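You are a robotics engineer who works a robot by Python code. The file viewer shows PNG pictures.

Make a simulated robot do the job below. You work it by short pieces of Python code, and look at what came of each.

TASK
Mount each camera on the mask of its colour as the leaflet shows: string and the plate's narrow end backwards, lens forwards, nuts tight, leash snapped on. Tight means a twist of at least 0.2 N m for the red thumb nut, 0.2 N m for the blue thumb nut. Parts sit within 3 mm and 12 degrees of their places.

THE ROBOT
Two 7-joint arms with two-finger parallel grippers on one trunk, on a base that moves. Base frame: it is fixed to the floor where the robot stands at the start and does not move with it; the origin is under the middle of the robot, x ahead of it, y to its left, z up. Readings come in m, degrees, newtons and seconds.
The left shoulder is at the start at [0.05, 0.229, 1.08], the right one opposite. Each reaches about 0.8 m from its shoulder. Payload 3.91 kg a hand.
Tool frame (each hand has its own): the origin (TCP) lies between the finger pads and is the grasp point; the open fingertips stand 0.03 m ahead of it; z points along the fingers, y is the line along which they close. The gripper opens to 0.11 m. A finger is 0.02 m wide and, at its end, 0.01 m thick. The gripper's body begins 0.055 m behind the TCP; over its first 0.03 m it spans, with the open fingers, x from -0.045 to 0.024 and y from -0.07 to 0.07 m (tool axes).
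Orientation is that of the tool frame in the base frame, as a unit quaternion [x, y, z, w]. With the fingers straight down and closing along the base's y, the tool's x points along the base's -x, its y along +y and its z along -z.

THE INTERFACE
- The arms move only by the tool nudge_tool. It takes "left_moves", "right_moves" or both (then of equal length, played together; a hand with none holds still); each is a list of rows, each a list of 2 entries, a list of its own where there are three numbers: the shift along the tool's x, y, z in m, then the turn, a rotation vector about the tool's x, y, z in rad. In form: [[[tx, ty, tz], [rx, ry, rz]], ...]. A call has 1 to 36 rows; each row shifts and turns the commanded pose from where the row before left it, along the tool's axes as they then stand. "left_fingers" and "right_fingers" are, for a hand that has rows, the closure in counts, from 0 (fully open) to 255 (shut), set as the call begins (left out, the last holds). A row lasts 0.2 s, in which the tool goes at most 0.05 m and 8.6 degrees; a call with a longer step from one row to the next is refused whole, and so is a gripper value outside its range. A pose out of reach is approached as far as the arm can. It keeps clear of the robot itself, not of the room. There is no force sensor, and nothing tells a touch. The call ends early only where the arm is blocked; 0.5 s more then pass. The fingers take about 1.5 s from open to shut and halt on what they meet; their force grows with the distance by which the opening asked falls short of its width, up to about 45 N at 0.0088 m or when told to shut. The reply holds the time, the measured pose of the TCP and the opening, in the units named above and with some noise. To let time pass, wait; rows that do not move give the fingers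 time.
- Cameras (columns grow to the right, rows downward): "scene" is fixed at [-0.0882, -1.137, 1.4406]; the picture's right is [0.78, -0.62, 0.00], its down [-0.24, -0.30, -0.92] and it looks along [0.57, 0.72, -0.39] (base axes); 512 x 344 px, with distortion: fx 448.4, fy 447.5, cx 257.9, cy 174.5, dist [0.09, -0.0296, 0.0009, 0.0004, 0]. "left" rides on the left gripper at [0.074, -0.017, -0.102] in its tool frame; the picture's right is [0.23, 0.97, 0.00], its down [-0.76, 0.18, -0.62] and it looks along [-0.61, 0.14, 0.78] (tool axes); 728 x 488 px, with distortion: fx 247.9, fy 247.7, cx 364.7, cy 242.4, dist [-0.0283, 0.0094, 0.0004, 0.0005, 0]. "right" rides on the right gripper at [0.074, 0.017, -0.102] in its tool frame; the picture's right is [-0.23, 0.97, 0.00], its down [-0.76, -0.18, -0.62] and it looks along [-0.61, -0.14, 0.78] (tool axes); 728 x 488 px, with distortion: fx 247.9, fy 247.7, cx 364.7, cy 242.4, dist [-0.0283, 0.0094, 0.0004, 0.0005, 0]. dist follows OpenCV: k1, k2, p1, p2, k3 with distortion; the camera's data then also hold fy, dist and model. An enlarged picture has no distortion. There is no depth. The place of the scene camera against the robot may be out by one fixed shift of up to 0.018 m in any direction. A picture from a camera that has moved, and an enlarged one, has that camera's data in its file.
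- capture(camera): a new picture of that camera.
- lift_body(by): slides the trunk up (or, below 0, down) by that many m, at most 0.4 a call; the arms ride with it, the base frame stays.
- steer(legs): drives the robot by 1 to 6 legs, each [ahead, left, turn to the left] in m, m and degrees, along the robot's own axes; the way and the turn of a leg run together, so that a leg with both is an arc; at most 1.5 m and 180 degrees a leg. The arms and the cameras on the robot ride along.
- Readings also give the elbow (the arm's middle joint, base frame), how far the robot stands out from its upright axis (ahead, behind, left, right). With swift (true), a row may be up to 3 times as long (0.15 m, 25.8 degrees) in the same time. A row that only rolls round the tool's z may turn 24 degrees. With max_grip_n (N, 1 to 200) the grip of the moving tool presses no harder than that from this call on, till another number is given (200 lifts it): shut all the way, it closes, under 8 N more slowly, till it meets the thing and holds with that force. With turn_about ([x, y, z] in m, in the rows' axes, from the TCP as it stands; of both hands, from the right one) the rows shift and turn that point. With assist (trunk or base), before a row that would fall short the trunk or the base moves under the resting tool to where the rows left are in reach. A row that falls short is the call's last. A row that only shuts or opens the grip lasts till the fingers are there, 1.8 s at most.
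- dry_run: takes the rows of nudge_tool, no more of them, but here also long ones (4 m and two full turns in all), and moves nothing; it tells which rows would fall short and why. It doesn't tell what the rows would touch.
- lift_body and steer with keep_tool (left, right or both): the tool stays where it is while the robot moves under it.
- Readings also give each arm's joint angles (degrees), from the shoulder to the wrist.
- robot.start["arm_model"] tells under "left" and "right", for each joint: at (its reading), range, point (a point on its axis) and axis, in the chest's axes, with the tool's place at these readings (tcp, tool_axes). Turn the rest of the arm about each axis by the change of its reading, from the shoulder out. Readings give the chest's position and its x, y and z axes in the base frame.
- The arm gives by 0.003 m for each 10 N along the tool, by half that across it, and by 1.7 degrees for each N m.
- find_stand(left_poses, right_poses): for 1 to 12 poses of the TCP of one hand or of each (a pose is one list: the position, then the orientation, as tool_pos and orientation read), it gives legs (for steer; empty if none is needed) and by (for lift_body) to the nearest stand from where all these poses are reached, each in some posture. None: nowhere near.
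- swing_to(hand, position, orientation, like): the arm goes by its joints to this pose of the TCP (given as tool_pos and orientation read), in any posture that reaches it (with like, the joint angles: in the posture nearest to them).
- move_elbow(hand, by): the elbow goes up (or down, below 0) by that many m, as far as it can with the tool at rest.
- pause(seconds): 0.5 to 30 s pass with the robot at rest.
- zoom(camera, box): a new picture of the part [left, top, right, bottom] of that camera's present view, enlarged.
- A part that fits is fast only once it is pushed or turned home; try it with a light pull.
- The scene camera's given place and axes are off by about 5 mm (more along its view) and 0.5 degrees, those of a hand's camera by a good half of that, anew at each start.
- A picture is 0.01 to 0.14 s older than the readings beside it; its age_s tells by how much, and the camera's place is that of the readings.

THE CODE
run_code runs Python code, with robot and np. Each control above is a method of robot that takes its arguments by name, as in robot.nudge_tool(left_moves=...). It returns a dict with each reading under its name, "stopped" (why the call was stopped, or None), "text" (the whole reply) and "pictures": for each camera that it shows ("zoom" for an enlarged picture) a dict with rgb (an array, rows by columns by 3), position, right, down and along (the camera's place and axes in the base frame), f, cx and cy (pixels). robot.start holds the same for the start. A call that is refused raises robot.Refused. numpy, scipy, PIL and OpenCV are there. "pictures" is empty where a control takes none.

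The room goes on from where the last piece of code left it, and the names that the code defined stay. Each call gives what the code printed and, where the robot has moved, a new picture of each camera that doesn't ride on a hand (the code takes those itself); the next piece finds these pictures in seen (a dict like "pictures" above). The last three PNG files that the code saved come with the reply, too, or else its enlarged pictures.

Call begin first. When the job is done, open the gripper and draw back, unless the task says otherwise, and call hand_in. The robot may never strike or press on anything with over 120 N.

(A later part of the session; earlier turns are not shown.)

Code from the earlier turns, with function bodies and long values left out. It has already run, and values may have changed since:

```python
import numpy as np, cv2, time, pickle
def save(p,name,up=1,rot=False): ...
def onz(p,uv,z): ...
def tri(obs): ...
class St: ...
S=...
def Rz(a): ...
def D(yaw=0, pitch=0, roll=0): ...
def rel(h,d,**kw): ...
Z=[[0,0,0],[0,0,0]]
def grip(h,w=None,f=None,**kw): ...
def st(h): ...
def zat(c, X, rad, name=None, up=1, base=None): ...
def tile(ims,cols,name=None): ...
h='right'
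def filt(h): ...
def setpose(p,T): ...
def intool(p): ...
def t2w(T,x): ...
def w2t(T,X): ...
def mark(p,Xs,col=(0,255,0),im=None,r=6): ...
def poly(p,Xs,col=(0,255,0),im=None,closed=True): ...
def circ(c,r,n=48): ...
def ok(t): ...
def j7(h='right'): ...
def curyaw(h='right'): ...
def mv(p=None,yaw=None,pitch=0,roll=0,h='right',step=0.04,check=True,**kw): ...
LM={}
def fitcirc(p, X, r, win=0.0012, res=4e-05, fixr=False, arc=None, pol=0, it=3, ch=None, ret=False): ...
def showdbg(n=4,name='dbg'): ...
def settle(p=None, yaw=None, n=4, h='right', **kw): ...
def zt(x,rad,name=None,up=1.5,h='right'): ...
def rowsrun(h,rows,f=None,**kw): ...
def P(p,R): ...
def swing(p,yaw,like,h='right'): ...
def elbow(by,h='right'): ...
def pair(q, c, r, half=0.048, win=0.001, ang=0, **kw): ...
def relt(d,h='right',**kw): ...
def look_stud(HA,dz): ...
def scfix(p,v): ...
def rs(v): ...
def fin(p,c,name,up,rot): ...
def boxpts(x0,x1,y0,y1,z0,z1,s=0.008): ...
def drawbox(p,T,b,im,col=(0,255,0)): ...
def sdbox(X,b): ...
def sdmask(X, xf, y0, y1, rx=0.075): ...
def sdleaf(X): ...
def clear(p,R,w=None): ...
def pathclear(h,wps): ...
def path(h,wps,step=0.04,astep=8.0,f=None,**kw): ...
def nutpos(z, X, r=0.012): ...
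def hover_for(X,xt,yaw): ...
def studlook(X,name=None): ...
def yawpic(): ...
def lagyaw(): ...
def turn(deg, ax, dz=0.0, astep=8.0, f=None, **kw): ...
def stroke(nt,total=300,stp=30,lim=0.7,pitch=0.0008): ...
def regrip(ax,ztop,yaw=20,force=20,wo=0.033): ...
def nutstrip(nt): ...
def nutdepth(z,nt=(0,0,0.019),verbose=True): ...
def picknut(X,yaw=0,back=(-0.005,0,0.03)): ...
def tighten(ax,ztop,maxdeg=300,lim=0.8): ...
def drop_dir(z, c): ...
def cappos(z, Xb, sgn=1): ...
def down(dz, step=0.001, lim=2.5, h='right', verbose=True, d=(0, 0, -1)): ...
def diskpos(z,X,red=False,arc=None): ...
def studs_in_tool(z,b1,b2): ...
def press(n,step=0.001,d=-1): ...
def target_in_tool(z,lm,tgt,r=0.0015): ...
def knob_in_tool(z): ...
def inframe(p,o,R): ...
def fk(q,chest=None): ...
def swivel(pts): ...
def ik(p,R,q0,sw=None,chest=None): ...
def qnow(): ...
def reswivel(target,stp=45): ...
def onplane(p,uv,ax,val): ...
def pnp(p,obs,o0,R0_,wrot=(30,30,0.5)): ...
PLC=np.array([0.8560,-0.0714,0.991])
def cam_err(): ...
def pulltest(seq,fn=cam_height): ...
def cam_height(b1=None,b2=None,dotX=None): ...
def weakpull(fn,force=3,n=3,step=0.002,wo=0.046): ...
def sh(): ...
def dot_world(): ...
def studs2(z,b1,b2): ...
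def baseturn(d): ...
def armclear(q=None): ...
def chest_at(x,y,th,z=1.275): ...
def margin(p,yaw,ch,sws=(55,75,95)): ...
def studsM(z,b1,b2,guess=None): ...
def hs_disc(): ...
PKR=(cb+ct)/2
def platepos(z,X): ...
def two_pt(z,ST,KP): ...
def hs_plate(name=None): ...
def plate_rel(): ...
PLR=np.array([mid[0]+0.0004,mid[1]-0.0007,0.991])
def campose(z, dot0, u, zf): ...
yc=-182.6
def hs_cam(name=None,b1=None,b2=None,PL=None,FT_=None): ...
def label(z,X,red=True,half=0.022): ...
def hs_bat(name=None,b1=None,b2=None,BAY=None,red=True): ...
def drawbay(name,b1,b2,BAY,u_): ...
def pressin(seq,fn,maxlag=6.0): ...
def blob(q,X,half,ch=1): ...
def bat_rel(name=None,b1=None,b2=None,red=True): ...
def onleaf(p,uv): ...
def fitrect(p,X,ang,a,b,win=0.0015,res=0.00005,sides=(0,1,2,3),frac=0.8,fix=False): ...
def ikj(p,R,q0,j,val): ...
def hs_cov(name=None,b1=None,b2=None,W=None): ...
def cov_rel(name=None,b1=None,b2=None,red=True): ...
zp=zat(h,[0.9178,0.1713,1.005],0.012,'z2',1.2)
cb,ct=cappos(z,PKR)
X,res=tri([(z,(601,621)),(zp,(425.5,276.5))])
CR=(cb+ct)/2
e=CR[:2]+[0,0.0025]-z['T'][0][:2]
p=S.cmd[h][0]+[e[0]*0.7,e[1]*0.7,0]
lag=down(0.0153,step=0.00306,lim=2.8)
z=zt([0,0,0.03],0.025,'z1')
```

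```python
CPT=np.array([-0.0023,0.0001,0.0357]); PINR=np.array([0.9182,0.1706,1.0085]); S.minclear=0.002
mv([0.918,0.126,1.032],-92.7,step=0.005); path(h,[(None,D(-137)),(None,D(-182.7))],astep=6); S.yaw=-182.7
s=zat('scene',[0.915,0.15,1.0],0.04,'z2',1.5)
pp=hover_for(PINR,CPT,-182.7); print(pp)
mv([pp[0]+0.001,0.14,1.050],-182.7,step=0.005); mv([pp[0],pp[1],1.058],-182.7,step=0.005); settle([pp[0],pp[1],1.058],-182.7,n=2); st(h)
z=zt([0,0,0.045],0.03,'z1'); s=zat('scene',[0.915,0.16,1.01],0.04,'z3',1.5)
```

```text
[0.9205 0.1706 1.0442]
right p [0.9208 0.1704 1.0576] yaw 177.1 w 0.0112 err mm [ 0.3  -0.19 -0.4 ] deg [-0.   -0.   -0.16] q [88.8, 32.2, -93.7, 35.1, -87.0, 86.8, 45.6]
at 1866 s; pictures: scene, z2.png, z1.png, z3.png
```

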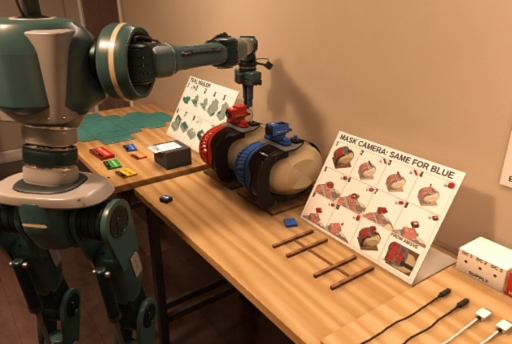

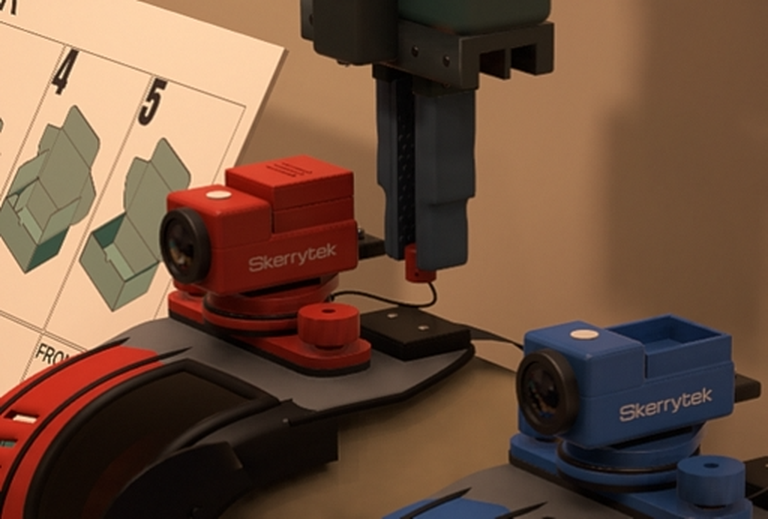

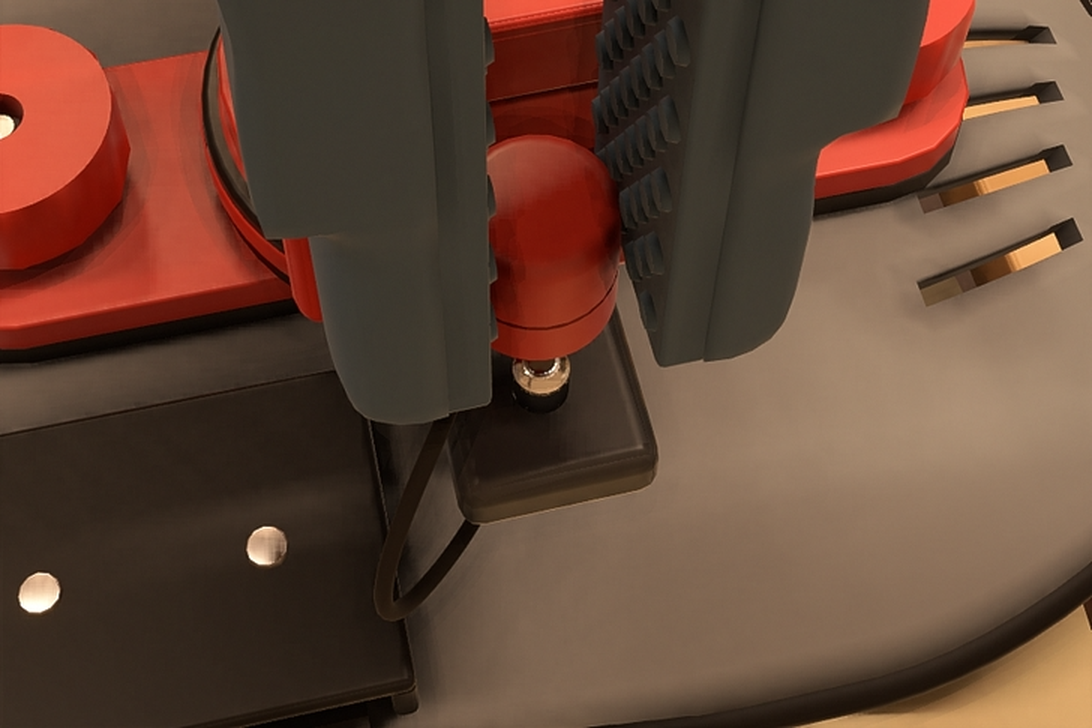

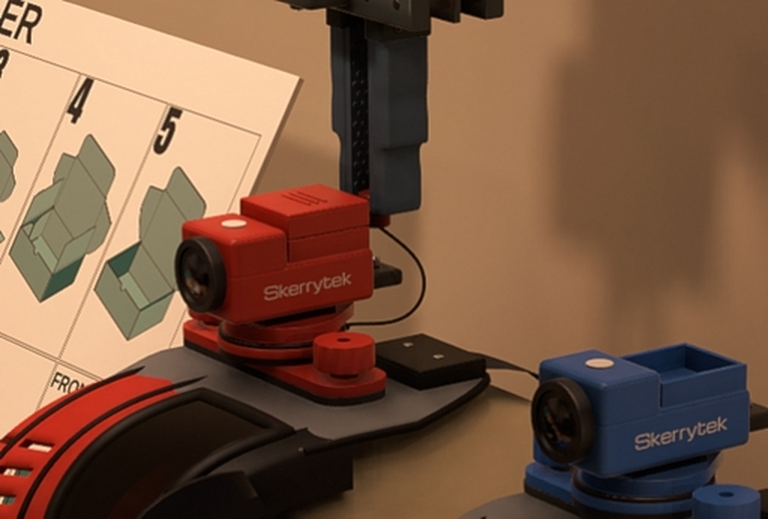

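```python
RVa=np.array([0.9146,0.1437,0.9765]); RVb=RVa+Rz(-3.4)@[0,-0.022,0]
def riv(z,Ra,Rb):
    q=intool(z); x1=w2t(z['T'],Ra); x2=w2t(z['T'],Rb); x2[2]=x1[2]; out=[]
    for x in (x1,x2):
        c,A=blob(q,x,0.004,0); a=fitcirc(q,c,0.002,win=0.0007,pol=-1); out.append(a)
    o_=q['position']; s=0.022/np.linalg.norm(out[0][0]-out[1][0]); return o_+(out[0][0]-o_)*s,min(out[0][2],out[1][2]),(o_+(out[0][0]-o_)*s)[2]-x1[2]
def hs_cap(name=None,Ra=None,Rb=None,dP=None):
    Ra=RVa if Ra is None else Ra; Rb=RVb if Rb is None else Rb; dP=DPR if dP is None else dP
    z=zt([0,0.012,0.045],0.036,name); A,qq,dz=riv(z,Ra,Rb); S.z=z; S.A=A
    tg=A+S.cmd[h][1].T@dP; S.tg=tg; q=intool(z); v=q['position']-CPT; a0=np.degrees(np.arctan2(v[1],v[0]))
    t=fitcirc(q,CPT-[0,0,0.0129],0.0064,win=0.001,fixr=True,arc=(a0+120,a0+240))
    return np.array([*((tg-CPT)*1000),qq,dz*1000,t[0][0]*1000,t[0][1]*1000])
DPR=np.array([0.0036,0.0266,0.0321]); print(hs_cap().round(2))
q=intool(z); A,qq,dz=riv(z,RVa,RVb); tg=A+S.cmd[h][1].T@DPR; print(tg*1000,onz(q,(541,362),tg[2])*1000)
a=fitcirc(q,tg+[0,0,0.0012],0.0025,win=0.001,arc=(-70,90),fixr=True); print(a); showdbg(3)
```

```text
[-0.47 -0.59 14.34  1.    0.8  -1.82  0.39]
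[-2.7606 -0.4916 49.9383] [-2.6005 -0.4178 49.9383]
(array([-0.0028, -0.0004,  0.0511]), 0.0025, np.float64(1.0))
at 1866 s; pictures: dbg.png
```

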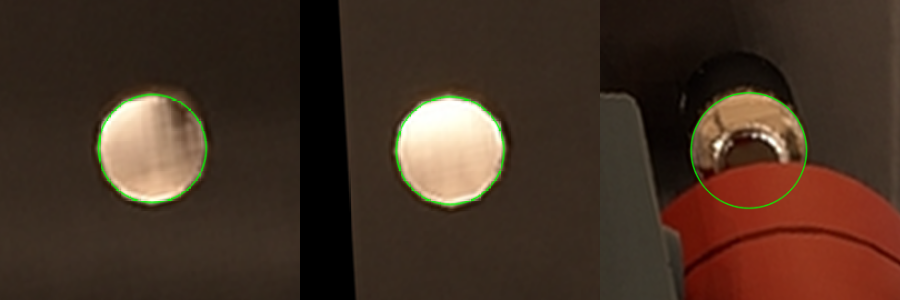

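```python
S.free=False; relt([-0.0004,-0.0005,0.006]); print(hs_cap().round(2)); relt([0,0,0.0055]); e=hs_cap(); print(e.round(2))
for k in range(5):
    if np.hypot(e[0],e[1])<0.3: break
    relt([e[0]/1000*0.8,e[1]/1000*0.8,0]); e=hs_cap(); print(e.round(2))
pressin([-1,-1,-1,-1,-1,-1,-1,-0.7,-0.7,-0.7,-0.7,-0.7,-1,-1,-1],hs_cap,4.5); z=zt([0.0,0,0.035],0.025,'z1'); s=zat('scene',[0.915,0.16,1.01],0.03,'z3',1.5)
```

```text
[ 0.37  0.19  7.72  0.95 -0.19 -1.83  0.39]
[ 0.59 -0.08  2.03  0.98 -0.31 -1.79  0.46]
[-0.63  0.49  2.28  0.95 -0.71 -1.68  0.31]
[-0.02 -0.47  2.09  0.98 -0.99 -1.69  0.36]
[-0.09 -0.33  2.36  1.   -0.87 -1.64  0.28]
[ 0.15  1.45  2.59  0.98 -0.24 -1.8   0.44]
[-0.14 -0.45  2.36  1.    0.02 -1.71  0.38]
cmd 1045.5 read 1046.1 lag 0.6 [ 0.   -0.33  1.24  0.97 -1.02 -1.7   0.34]
cmd 1044.5 read 1045.3 lag 0.8 [-0.04 -0.33  0.24  0.98 -0.89 -1.65  0.31]
cmd 1043.5 read 1043.5 lag -0.0 [ 0.01 -0.34 -0.93  1.   -0.59 -1.62  0.27]
cmd 1042.5 read 1041.7 lag -0.8 [-0.03 -0.32 -1.92  0.98  0.29 -1.81  0.47]
cmd 1041.5 read 1040.7 lag -0.8 [ 0.01 -0.31 -3.09  0.98 -0.49 -1.78  0.48]
cmd 1040.5 read 1041.1 lag 0.6 [ 0.04 -0.27 -4.2   0.96 -1.43 -1.81  0.41]
cmd 1039.5 read 1041.1 lag 1.6 [-0.04 -0.2  -4.05  0.98 -1.27 -1.82  0.35]
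cmd 1038.8 read 1039.9 lag 1.1 [-0.18 -0.12 -4.48  1.   -0.82 -1.82  0.42]
cmd 1038.1 read 1040.1 lag 2.0 [-0.06 -0.07 -4.72  0.99 -1.27 -1.82  0.38]
cmd 1037.4 read 1040.1 lag 2.7 [-0.22 -0.04 -4.47  0.99 -1.02 -1.79  0.45]
cmd 1036.7 read 1040.1 lag 3.4 [-0.19 -0.02 -4.55  0.98 -1.05 -1.8   0.29]
cmd 1036.0 read 1040.1 lag 4.1 [-0.25 -0.01 -4.64  0.98 -0.48 -1.71  0.31]
cmd 1035.0 read 1040.0 lag 5.0 [-0.29  0.03 -4.61  0.96 -0.43 -1.83  0.34]
at 1876 s; pictures: scene, z1.png, z3.png
```

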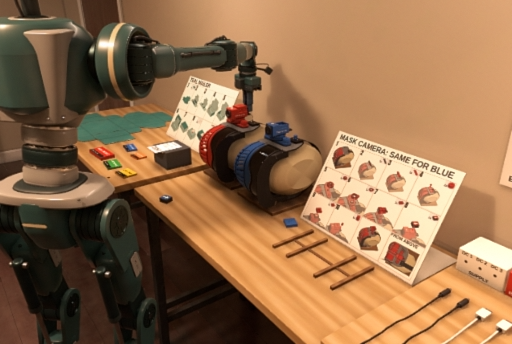

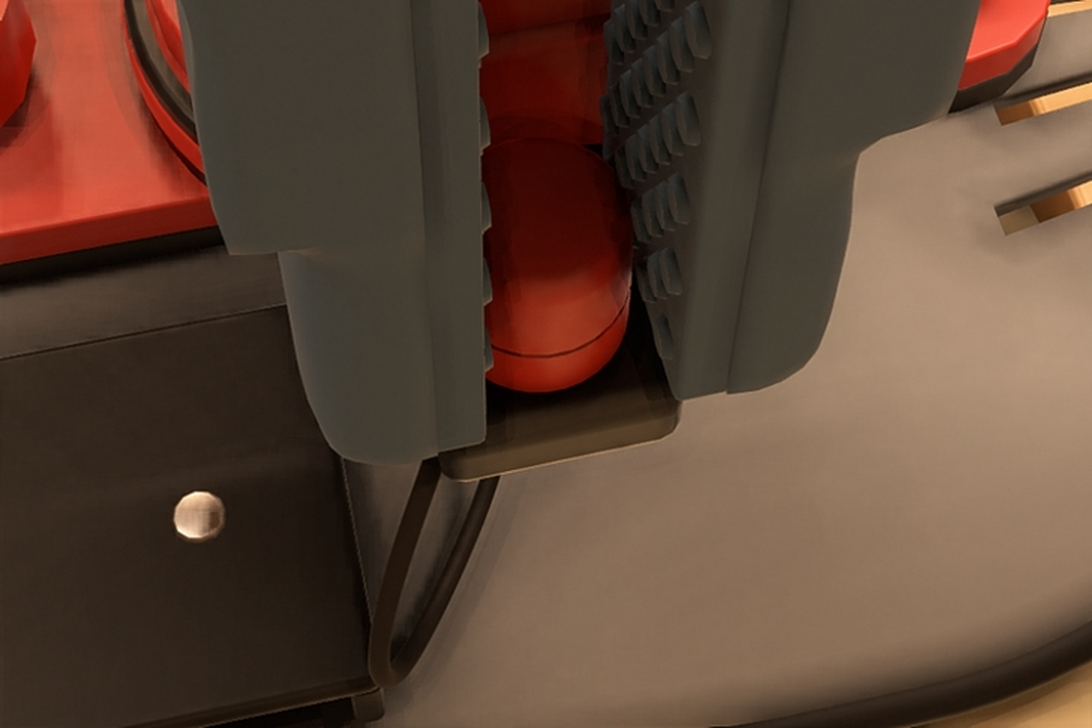

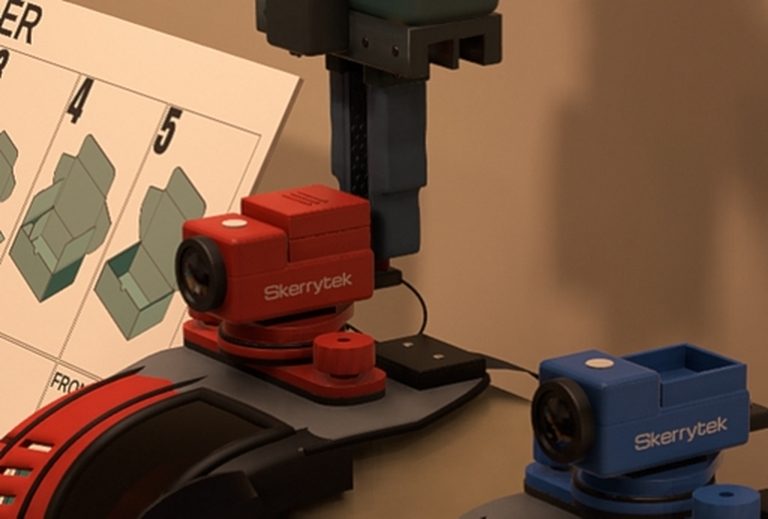

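```python
rel(h,[0,0,0.0045]); grip(h,0.02,max_grip_n=20); rowsrun(h,[Z])
def cap_rel(name=None,Ra=None,Rb=None,dP=None):
    Ra=RVa if Ra is None else Ra; Rb=RVb if Rb is None else Rb; dP=DPR if dP is None else dP
    z=zt([0,0.012,0.045],0.036,name); A,qq,dz=riv(z,Ra,Rb); q=intool(z)
    c=A+S.cmd[h][1].T@(dP-[0,0,0.0046]); v=q['position']-c; a0=np.degrees(np.arctan2(v[1],v[0]))
    b=fitcirc(q,c,0.0065,win=0.0015,fixr=True,arc=(a0-45,a0+45))
    return np.array([A[2]*1000,qq,*((b[0]-c)[:2]*1000),b[2]])
weakpull(cap_rel,force=1.5,n=2); z=zt([0.0,0,0.035],0.025,'z1',1)
```

```text
before [63.02  0.98 -0.18  1.03  0.97]
0.0121
cmd 1041.5 lag -0.0 w 0.0121 [64.93  0.98 -0.88  1.07  0.91]
cmd 1043.5 lag -0.2 w 0.0121 [66.6   0.98 -0.4  -2.33  0.38]
at 1882 s; pictures: scene, z1.png
```

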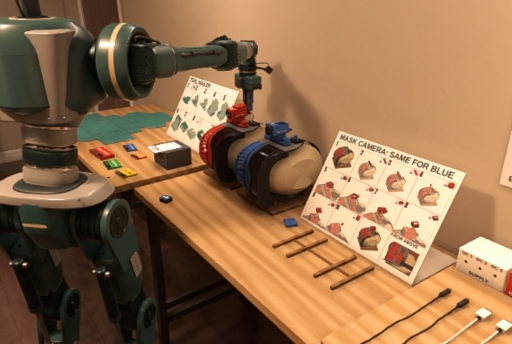

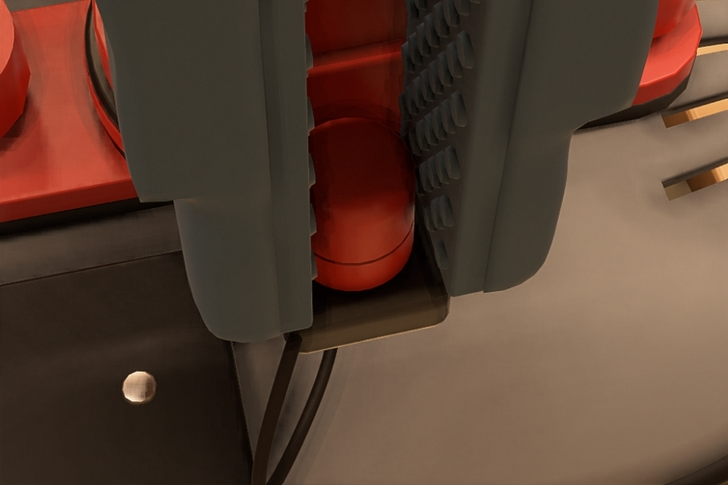

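```python
s_old=S.pics['z3']; s=zat('scene',[0.915,0.16,1.01],0.03,None,1.5)
tile([s_old,s],1,'t'); z=zt([-0.01,0,0.04],0.06,'z1'); st(h)
```

```text
right p [0.9214 0.1701 1.0433] yaw 177.1 w 0.0121 err mm [ 1.32 -0.16 -0.2 ] deg [ 0.01  0.23 -0.16] q [87.3, 32.0, -93.6, 34.8, -87.1, 85.3, 45.5]
at 1882 s; pictures: t.png, z1.png
```

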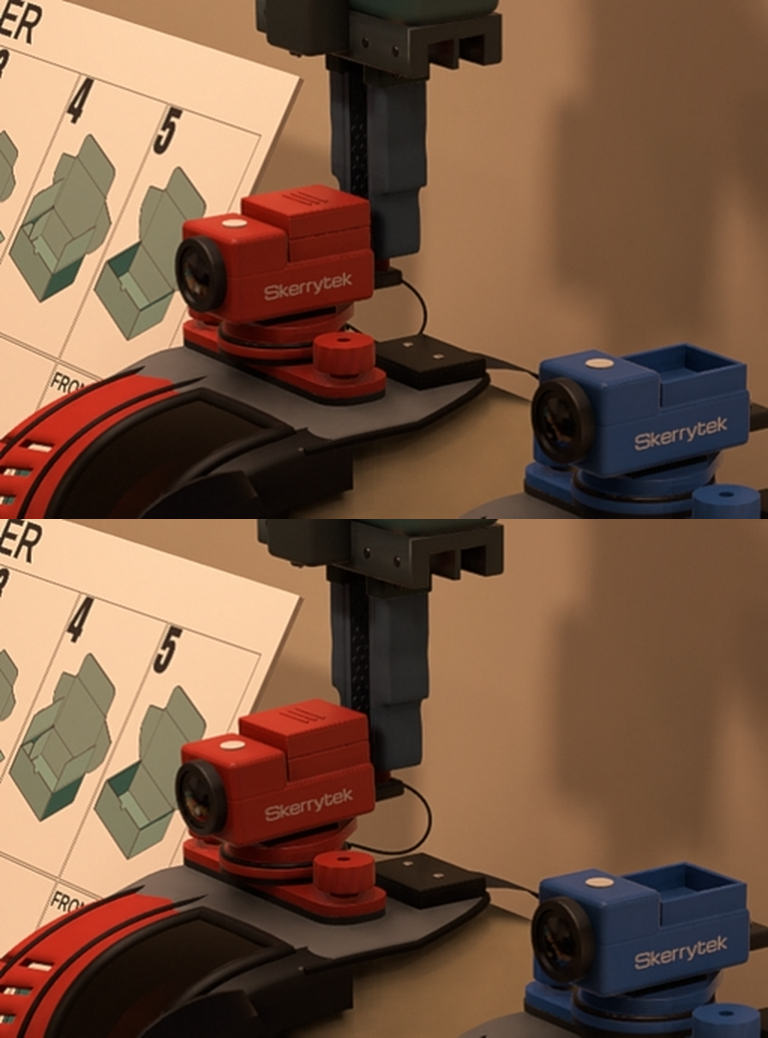

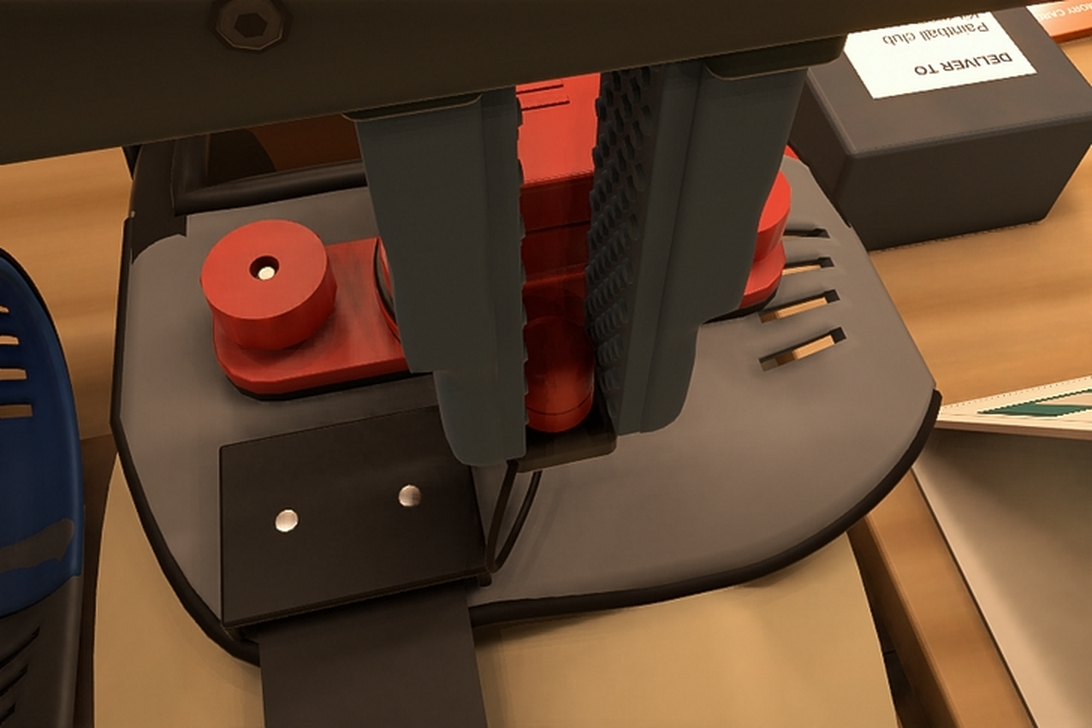

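```python
rel(h,[0,0,-0.0038],step=0.002); grip(h,0.022,max_grip_n=20); rowsrun(h,[Z]); print(cap_rel().round(2))
s2=zat('scene',[0.915,0.16,1.01],0.03,None,1.5)
rel(h,[0,0,0.02],step=0.007); S.free=True; S.n[h]=2; mv([0.919,0.171,1.085],yc); S.minclear=0.005; mv([0.90,0.172,1.085],yc); grip(h,0.05)
settle([PLR[0]+0.01,PLR[1],1.078],yc,n=2); print(cov_rel('z1').round(2)); s3=zat('scene',[0.915,0.16,1.01],0.03,None,1.5)
tile([s2,s3],1,'t')
```

```text
[63.06  0.99  0.44  1.37  1.  ]
[ 89.07   1.    18.42  14.42  10.42 -20.98   1.62   4.99]
at 1889 s; pictures: scene, z1.png, t.png
```

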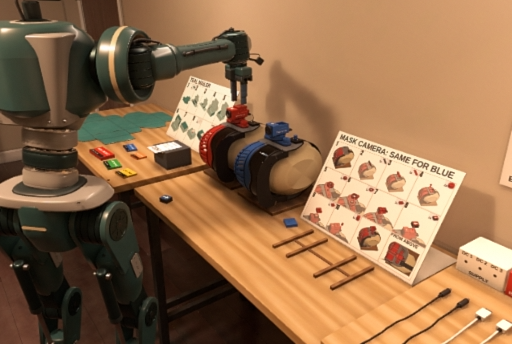

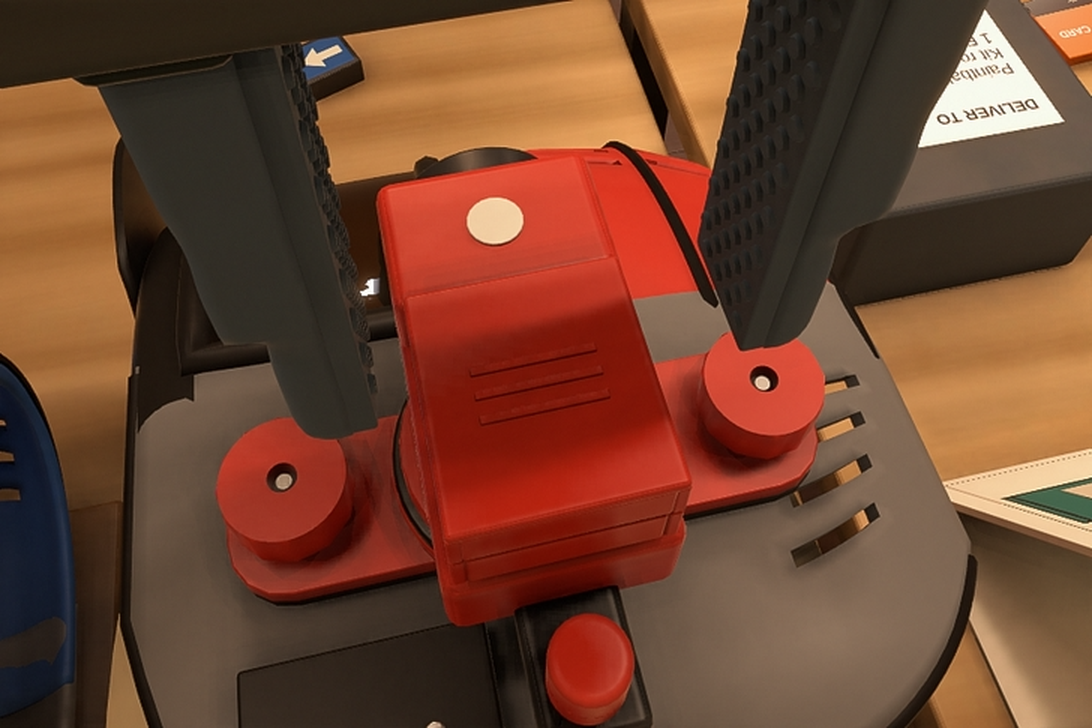

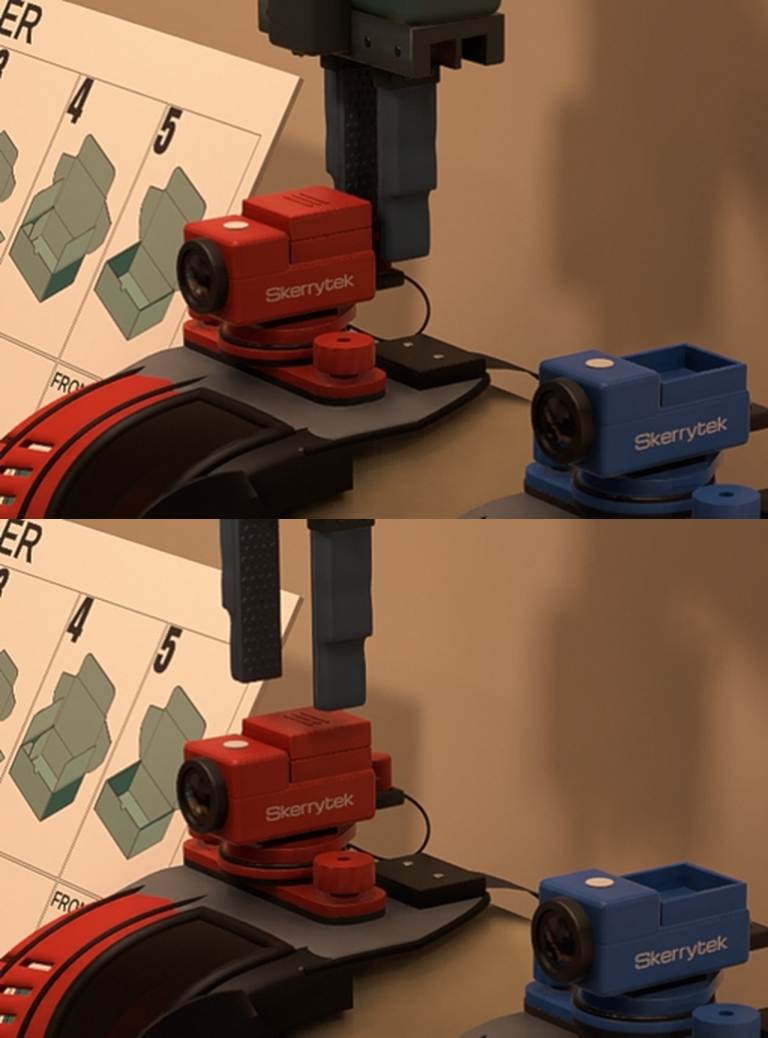

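```python
bmid=(LM['b1']+LM['b2'])/2; print(PLC,bmid,PLC-bmid)
mv([0.86,0.10,1.11],yc); mv([0.86,-0.07,1.11],-182.5); print(armclear(),swivel(fk(qnow())[2])); st(h)
if not 55<swivel(fk(qnow())[2])<100: reswivel(80)
settle([PLC[0]+0.01,PLC[1],1.078],-182.5,n=2)
def dot_rel(b1,b2,red,name=None):
    z=zt([0.0,0,0.04],0.055,name); M,qq,an=studsM(z,b1,b2); q=intool(z); S.M=M; S.z=z
    c,A=blob(q,M+[-0.0215,0,-0.043],0.008,1 if red else 0); d=fitcirc(q,c,0.005,win=0.0005,pol=-1,ch=[0,1,1] if red else [1,1,0])
    dw=Rz(-(an+90))@(d[0]-M)
    return np.array([*(M*1000),qq,an,*(dw[:2]*1000),d[1]*1000])
print(dot_rel(LM['b1'],LM['b2'],False,'z1').round(2)); s=zat('scene',[0.86,-0.07,1.0],0.04,'z2',2)
```

```text
[ 0.856  -0.0714  0.991 ] [ 0.8557 -0.0713  0.9892] [ 0.0003 -0.0001  0.0018]
0.2 91.58005301387631
right p [ 0.8588 -0.0713  1.1111] yaw 177.7 w 0.0503 err mm [-0.96 -1.04  0.88] deg [-0.09  0.09  0.17] q [100.7, 80.1, -96.8, 84.9, -88.5, 94.1, 47.0]
[-10.4    1.13  89.61   1.   -89.35 -21.59   0.33   4.98]
at 1894 s; pictures: scene, z1.png, z2.png
```

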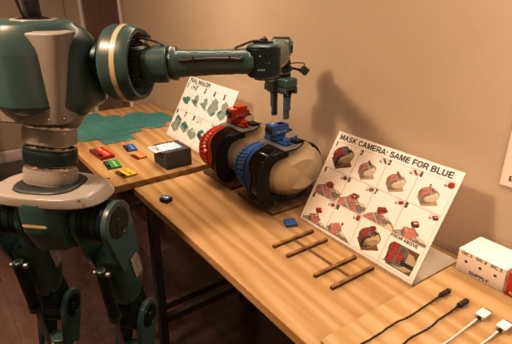

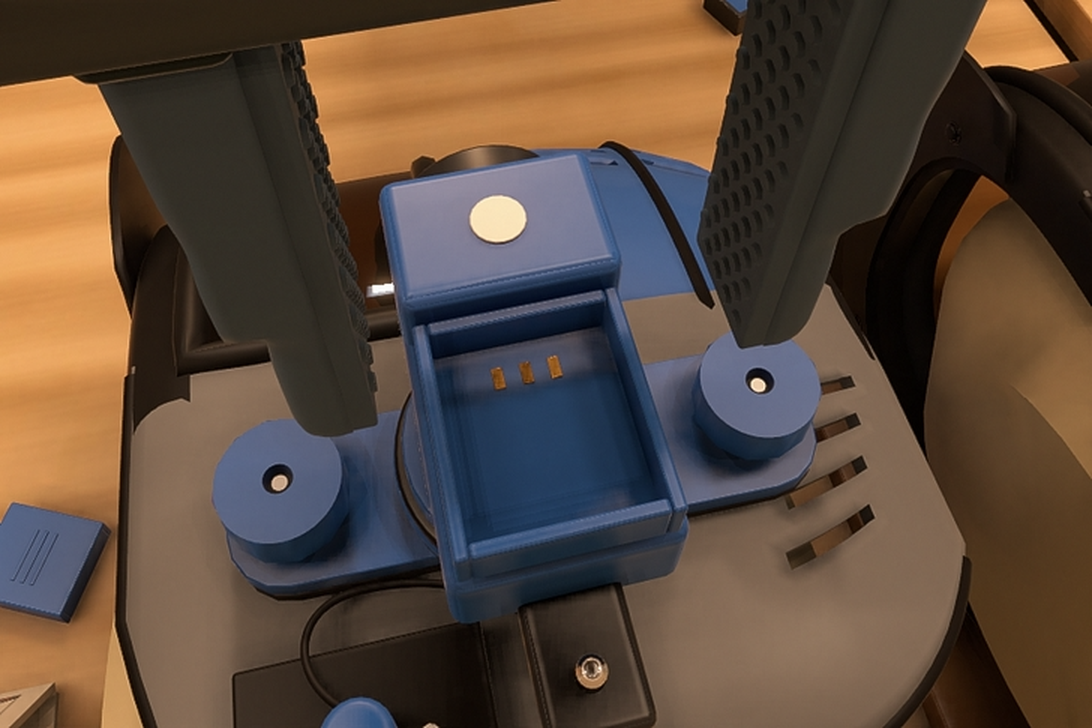

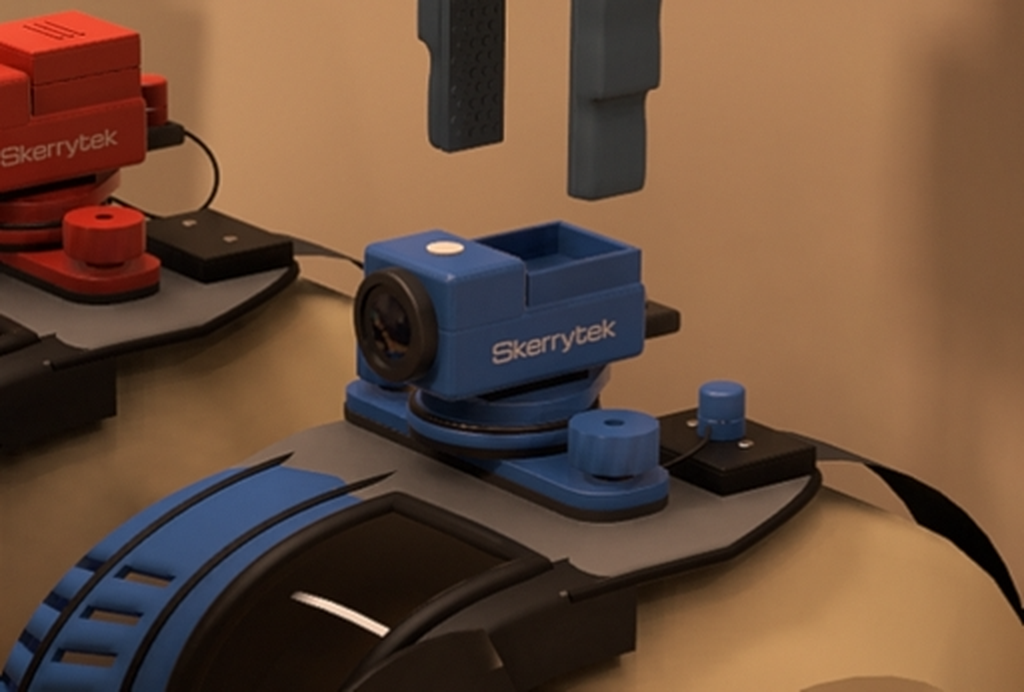

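```python
grip(h,0.043); mv([PLC[0],PLC[1],1.07],-182.5); e=dot_rel(LM['b1'],LM['b2'],False); print(e.round(2))
S.free=False
def centre(b1,b2,red,tx=-0.3,ty=0.0,tol=0.3,n=4):
    for k in range(n):
        e=dot_rel(b1,b2,red); d=np.array([e[0]-tx,e[1]-ty])
        if np.linalg.norm(d)<tol: break
        relt([d[0]*0.0008,d[1]*0.0008,0])
    print('centre',e.round(2))
centre(LM['b1'],LM['b2'],False)
lag=down(0.04,step=0.008,lim=2.5); print(dot_rel(LM['b1'],LM['b2'],False,'z1').round(2)); centre(LM['b1'],LM['b2'],False)
fb=lambda: dot_rel(LM['b1'],LM['b2'],False)
pressin([-3,-2,-1.5,-1,-1,-1,-1,-1,-1,-1,-1,-1,-1],fb,5.5); z=zt([0.0,0,0.03],0.05,'z2'); s=zat('scene',[0.86,-0.07,1.0],0.03,'z3',1.5)
```

```text
[ -0.05  -1.75  81.75   1.   -89.21 -21.66   0.61   4.98]
centre [ -0.69  -0.27  81.51   1.   -89.2  -21.69   0.67   4.99]
z:lag 1062.0:0.9 1054.0:0.8 1046.0:-0.0 1038.0:-0.8 1030.0:-0.6 | err [ 0.4 -0.5 -0.6] [-0.09  0.1  -0.02]
[ -0.31   0.11  40.79   1.   -89.24 -23.6    1.05   5.18]
centre [ -0.31   0.11  40.8    1.   -89.24 -23.5    2.13   5.06]
cmd 1027.0 read 1028.0 lag 1.0 [ -0.03   0.23  38.59   1.   -89.2  -23.55   2.33   5.17]
cmd 1025.0 read 1024.4 lag -0.6 [ -0.08   0.18  36.45   1.   -89.22 -22.72   1.8    5.07]
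cmd 1023.5 read 1025.0 lag 1.5 [  0.48  -0.41  35.     1.   -89.18 -22.58   1.3    5.03]
cmd 1022.5 read 1023.2 lag 0.7 [  0.54  -0.52  33.84   1.   -89.21 -21.28   2.22   5.28]
cmd 1021.5 read 1020.7 lag -0.8 [ -0.12   0.37  32.5    1.   -89.22 -19.36   0.52   5.04]
cmd 1020.5 read 1020.6 lag 0.1 [ -0.09   0.33  32.45   1.   -89.21 -19.39   0.24   5.26]
cmd 1019.5 read 1020.5 lag 1.0 [ -0.13   0.45  32.34   1.   -89.19 -19.22   0.26   5.2 ]
cmd 1018.5 read 1020.5 lag 2.0 [ -0.12   0.48  32.27   1.   -89.2  -19.01   0.68   5.15]
cmd 1017.5 read 1020.5 lag 3.0 [ -0.1    0.54  32.28   1.   -89.19 -18.13   0.92   5.13]
cmd 1016.5 read 1022.1 lag 5.6 [  0.35   0.95  32.51   1.   -89.09 -16.98   1.27   4.82]
at 1904 s; pictures: scene, z1.png, z2.png, z3.png
```

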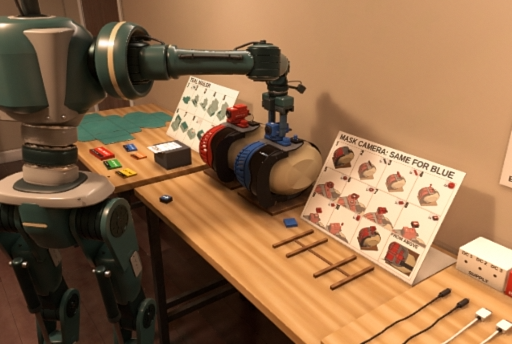

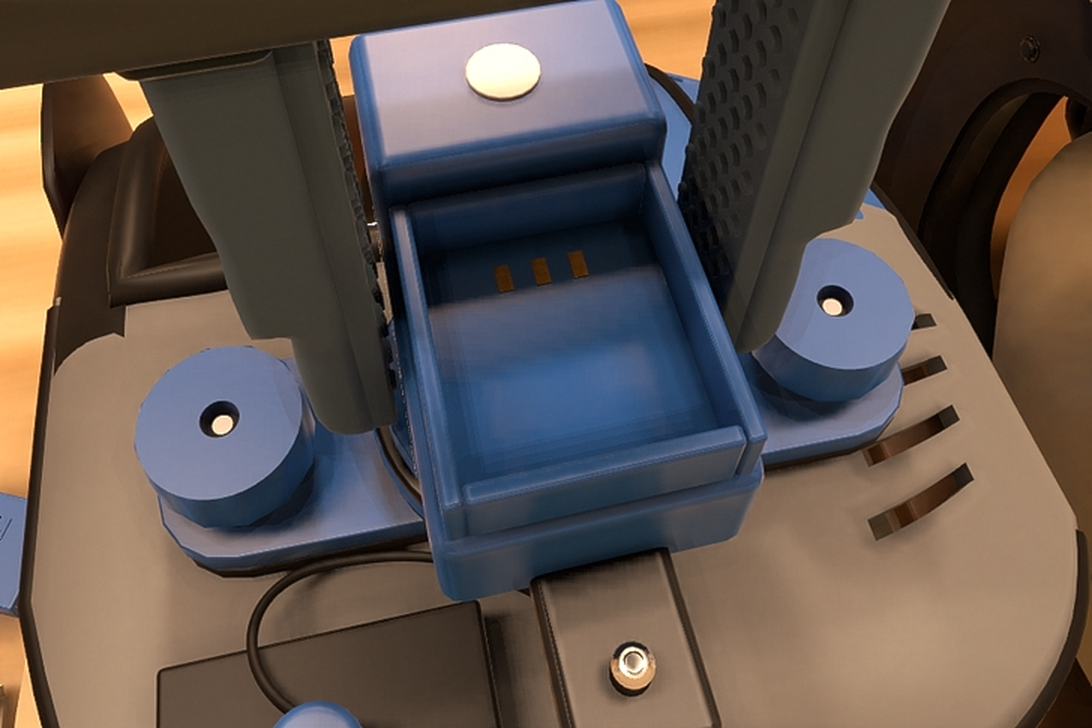

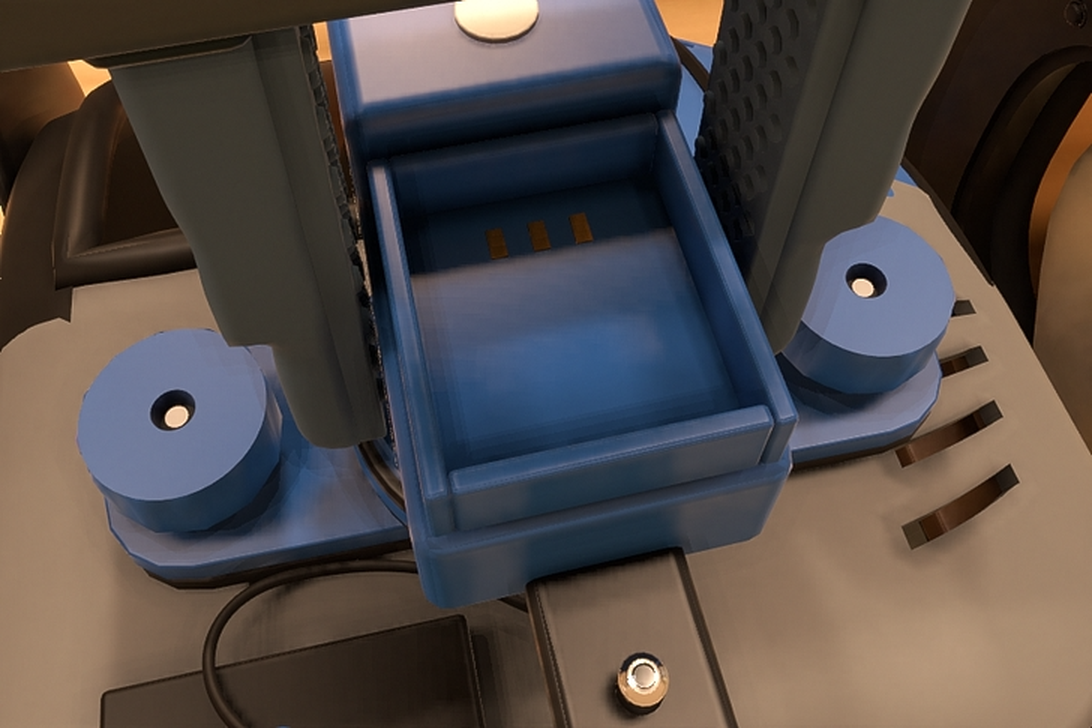

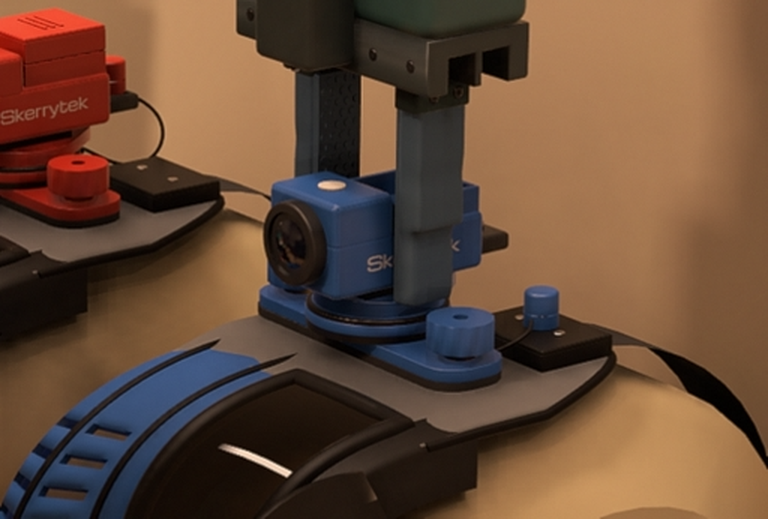

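```python
pulltest([-1],fb); rel(h,[0,0,0.005],step=0.0025); rel(h,[0,0,0.013],step=0.005)
def pin_rel(b1,b2,name=None):
    z=zt([0.012,0,0.03],0.055,name); M,qq,an=studsM(z,b1,b2); q=intool(z); S.M=M; S.z=z
    g=M+[0.0475,0.0005,-0.018]; a=fitcirc(q,g,0.0025,win=0.0018,fixr=True); a=fitcirc(q,a[0],0.0025,win=0.0005)
    d=fitcirc(q,M+[-0.0216,0.0005,-0.043],0.005,win=0.0015,fixr=True,arc=(-80,80)); 
    return np.array([M[2]*1000,qq,*((a[0]-M)[:2]*1000),a[2],*((d[0]-M)[:2]*1000),d[2]])
fpb=lambda: pin_rel(LM['b1'],LM['b2'])
weakpull(fpb,force=1.5,n=3); z=zt([0.0,0,0.03],0.05,'z2',1); s=zat('scene',[0.86,-0.07,1.0],0.03,'z3',1.5)
```

```text
cmd 1015.5 read 1022.0 lag 6.5 [  0.35   0.97  32.46   1.   -89.11 -16.19   0.88   4.96]
before [ 44.78   1.    47.79   0.67   0.83 -22.54  -0.18   1.  ]
0.0397
cmd 1035.5 lag -2.3 w 0.0397 [ 45.31   1.    47.4    0.25   0.71 -22.56  -0.18   1.  ]
cmd 1037.5 lag -3.2 w 0.0400 [ 45.6    1.    47.86   0.6    0.88 -22.61  -0.15   1.  ]
cmd 1039.5 lag -0.1 w 0.0400 [ 49.53   1.    47.88   0.53   0.81 -22.5   -0.2    1.  ]
at 1909 s; pictures: scene, z2.png, z3.png
```

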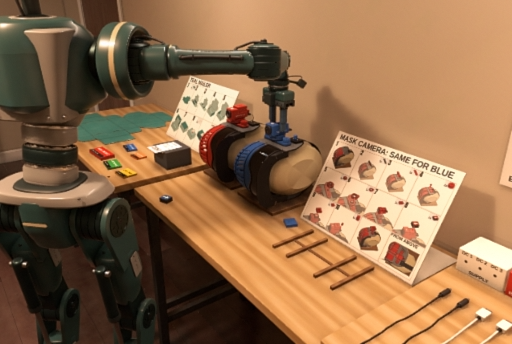

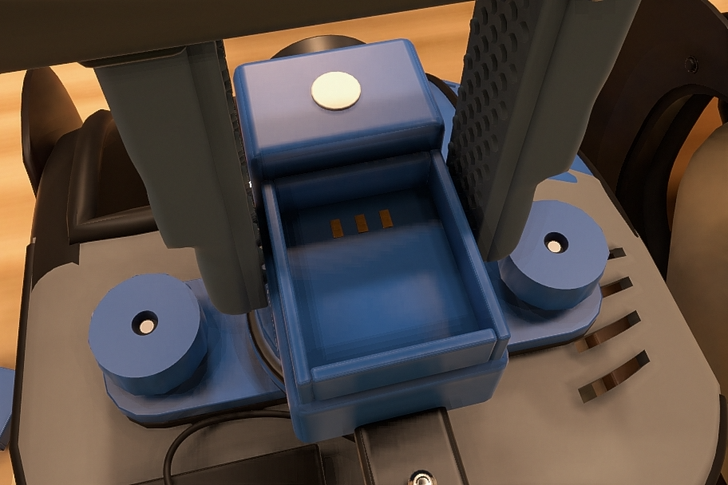

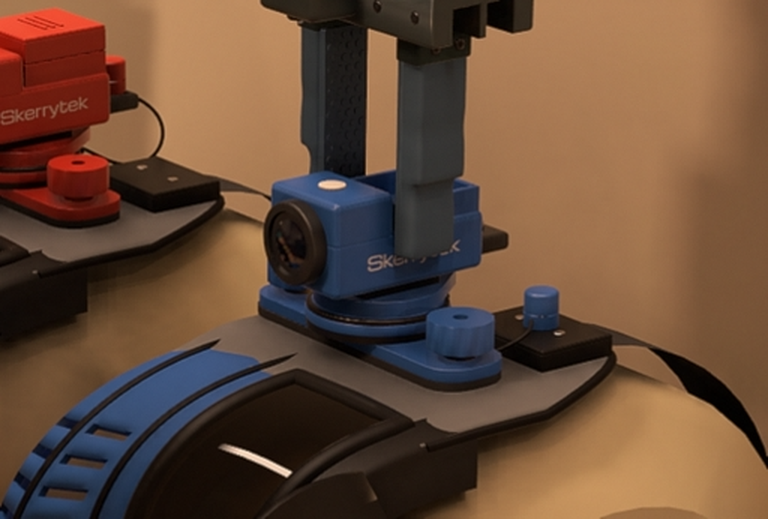

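```python
rel(h,[0,0,-0.001]); grip(h,0.05); grip(h,0.05,max_grip_n=20); rel(h,[0,0,0.04],step=0.01); S.free=True; S.n[h]=2
settle([PLC[0]+0.01,PLC[1],1.078],-182.5,n=2); print(fb().round(2)); BLUEREF=pin_rel(LM['b1'],LM['b2']); print(BLUEREF.round(2))
mv([0.86,-0.07,1.11],-182.5); mv([0.86,0.17,1.11],yc); print(armclear(),swivel(fk(qnow())[2]))
if not 55<swivel(fk(qnow())[2])<100: reswivel(80)
settle([PLR[0],PLR[1]-0.001,1.078],yc,n=2); fr=lambda: dot_rel(LM['r1'],LM['r2'],True); print(fr().round(2))
mv([PLR[0],PLR[1]-0.001,1.05],yc,step=0.01); S.free=False; mv([PLR[0]+0.0007,PLR[1]-0.0012,1.034],yc,step=0.008); print(dot_rel(LM['r1'],LM['r2'],True,'z1').round(2)); s=zat('scene',[0.875,0.17,1.0],0.03,'z3',1.5)
```

```text
[-10.54   0.69  89.73   1.   -89.03 -22.4   -0.25   4.99]
[ 89.74   1.    47.5    0.     0.78 -22.38  -0.65   1.  ]
0.203 84.72647259820508
[ -0.36  -1.53  89.35   1.   -89.07 -21.03   1.62   4.98]
[ -0.02  -1.79  45.14   1.   -89.02 -21.05   1.67   4.99]
at 1921 s; pictures: scene, z1.png, z3.png
```

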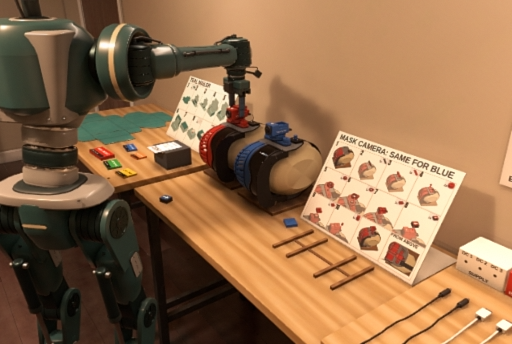

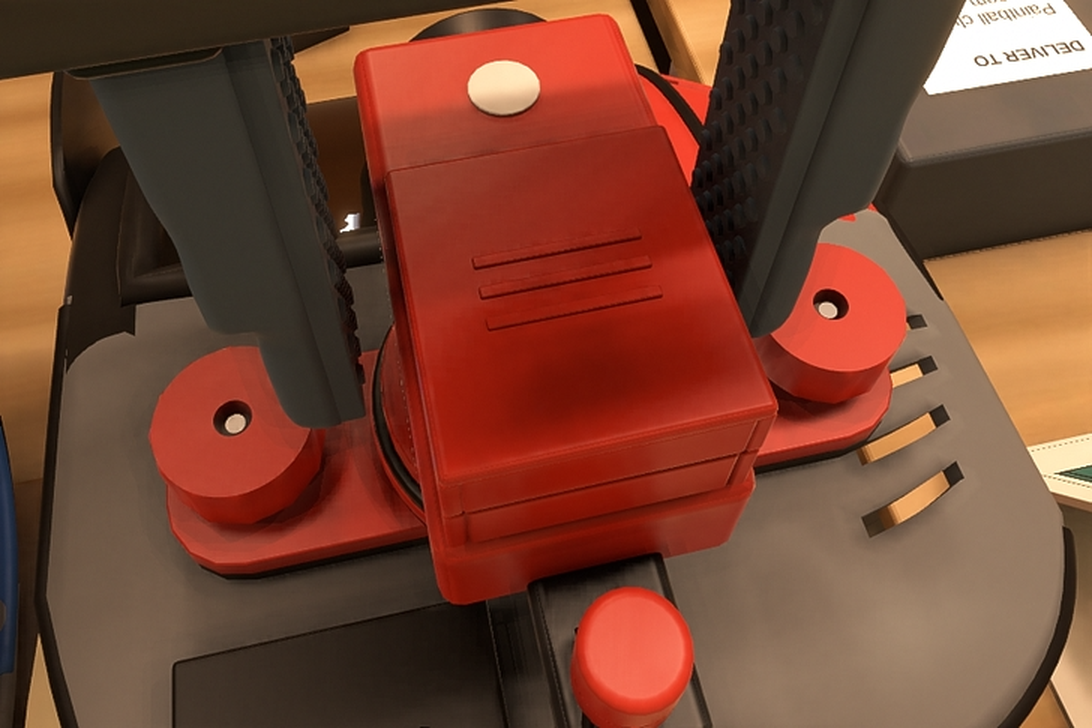

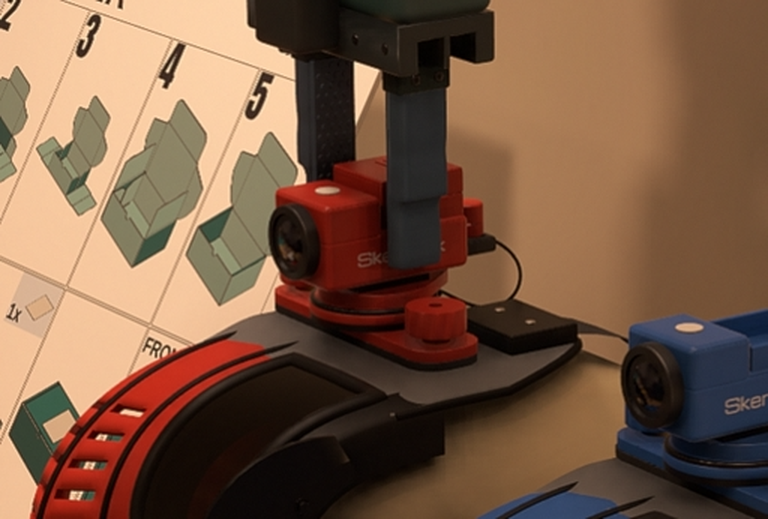

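```python
s0=zat('scene',[0.875,0.17,0.995],0.03,None,2)
weakpull(fr,force=1.5,n=2); s1=zat('scene',[0.875,0.17,0.995],0.03,None,2)
tile([s0['rgb'][200:560,250:800],s1['rgb'][200:560,250:800]],1); save(tile([s0['rgb'][200:560,250:800],s1['rgb'][200:560,250:800]],1),'t.png',1.6)
```

```text
before [ -0.02  -1.78  45.14   1.   -89.02 -21.06   1.67   4.99]
0.0396
cmd 1036.0 lag -0.8 w 0.0396 [ -0.57  -2.06  46.26   1.   -89.01 -21.59   2.18   5.05]
cmd 1038.0 lag -1.2 w 0.0396 [ -0.85  -1.98  48.46   1.   -89.05 -23.27   1.74   5.16]
at 1924 s; pictures: scene, t.png
```

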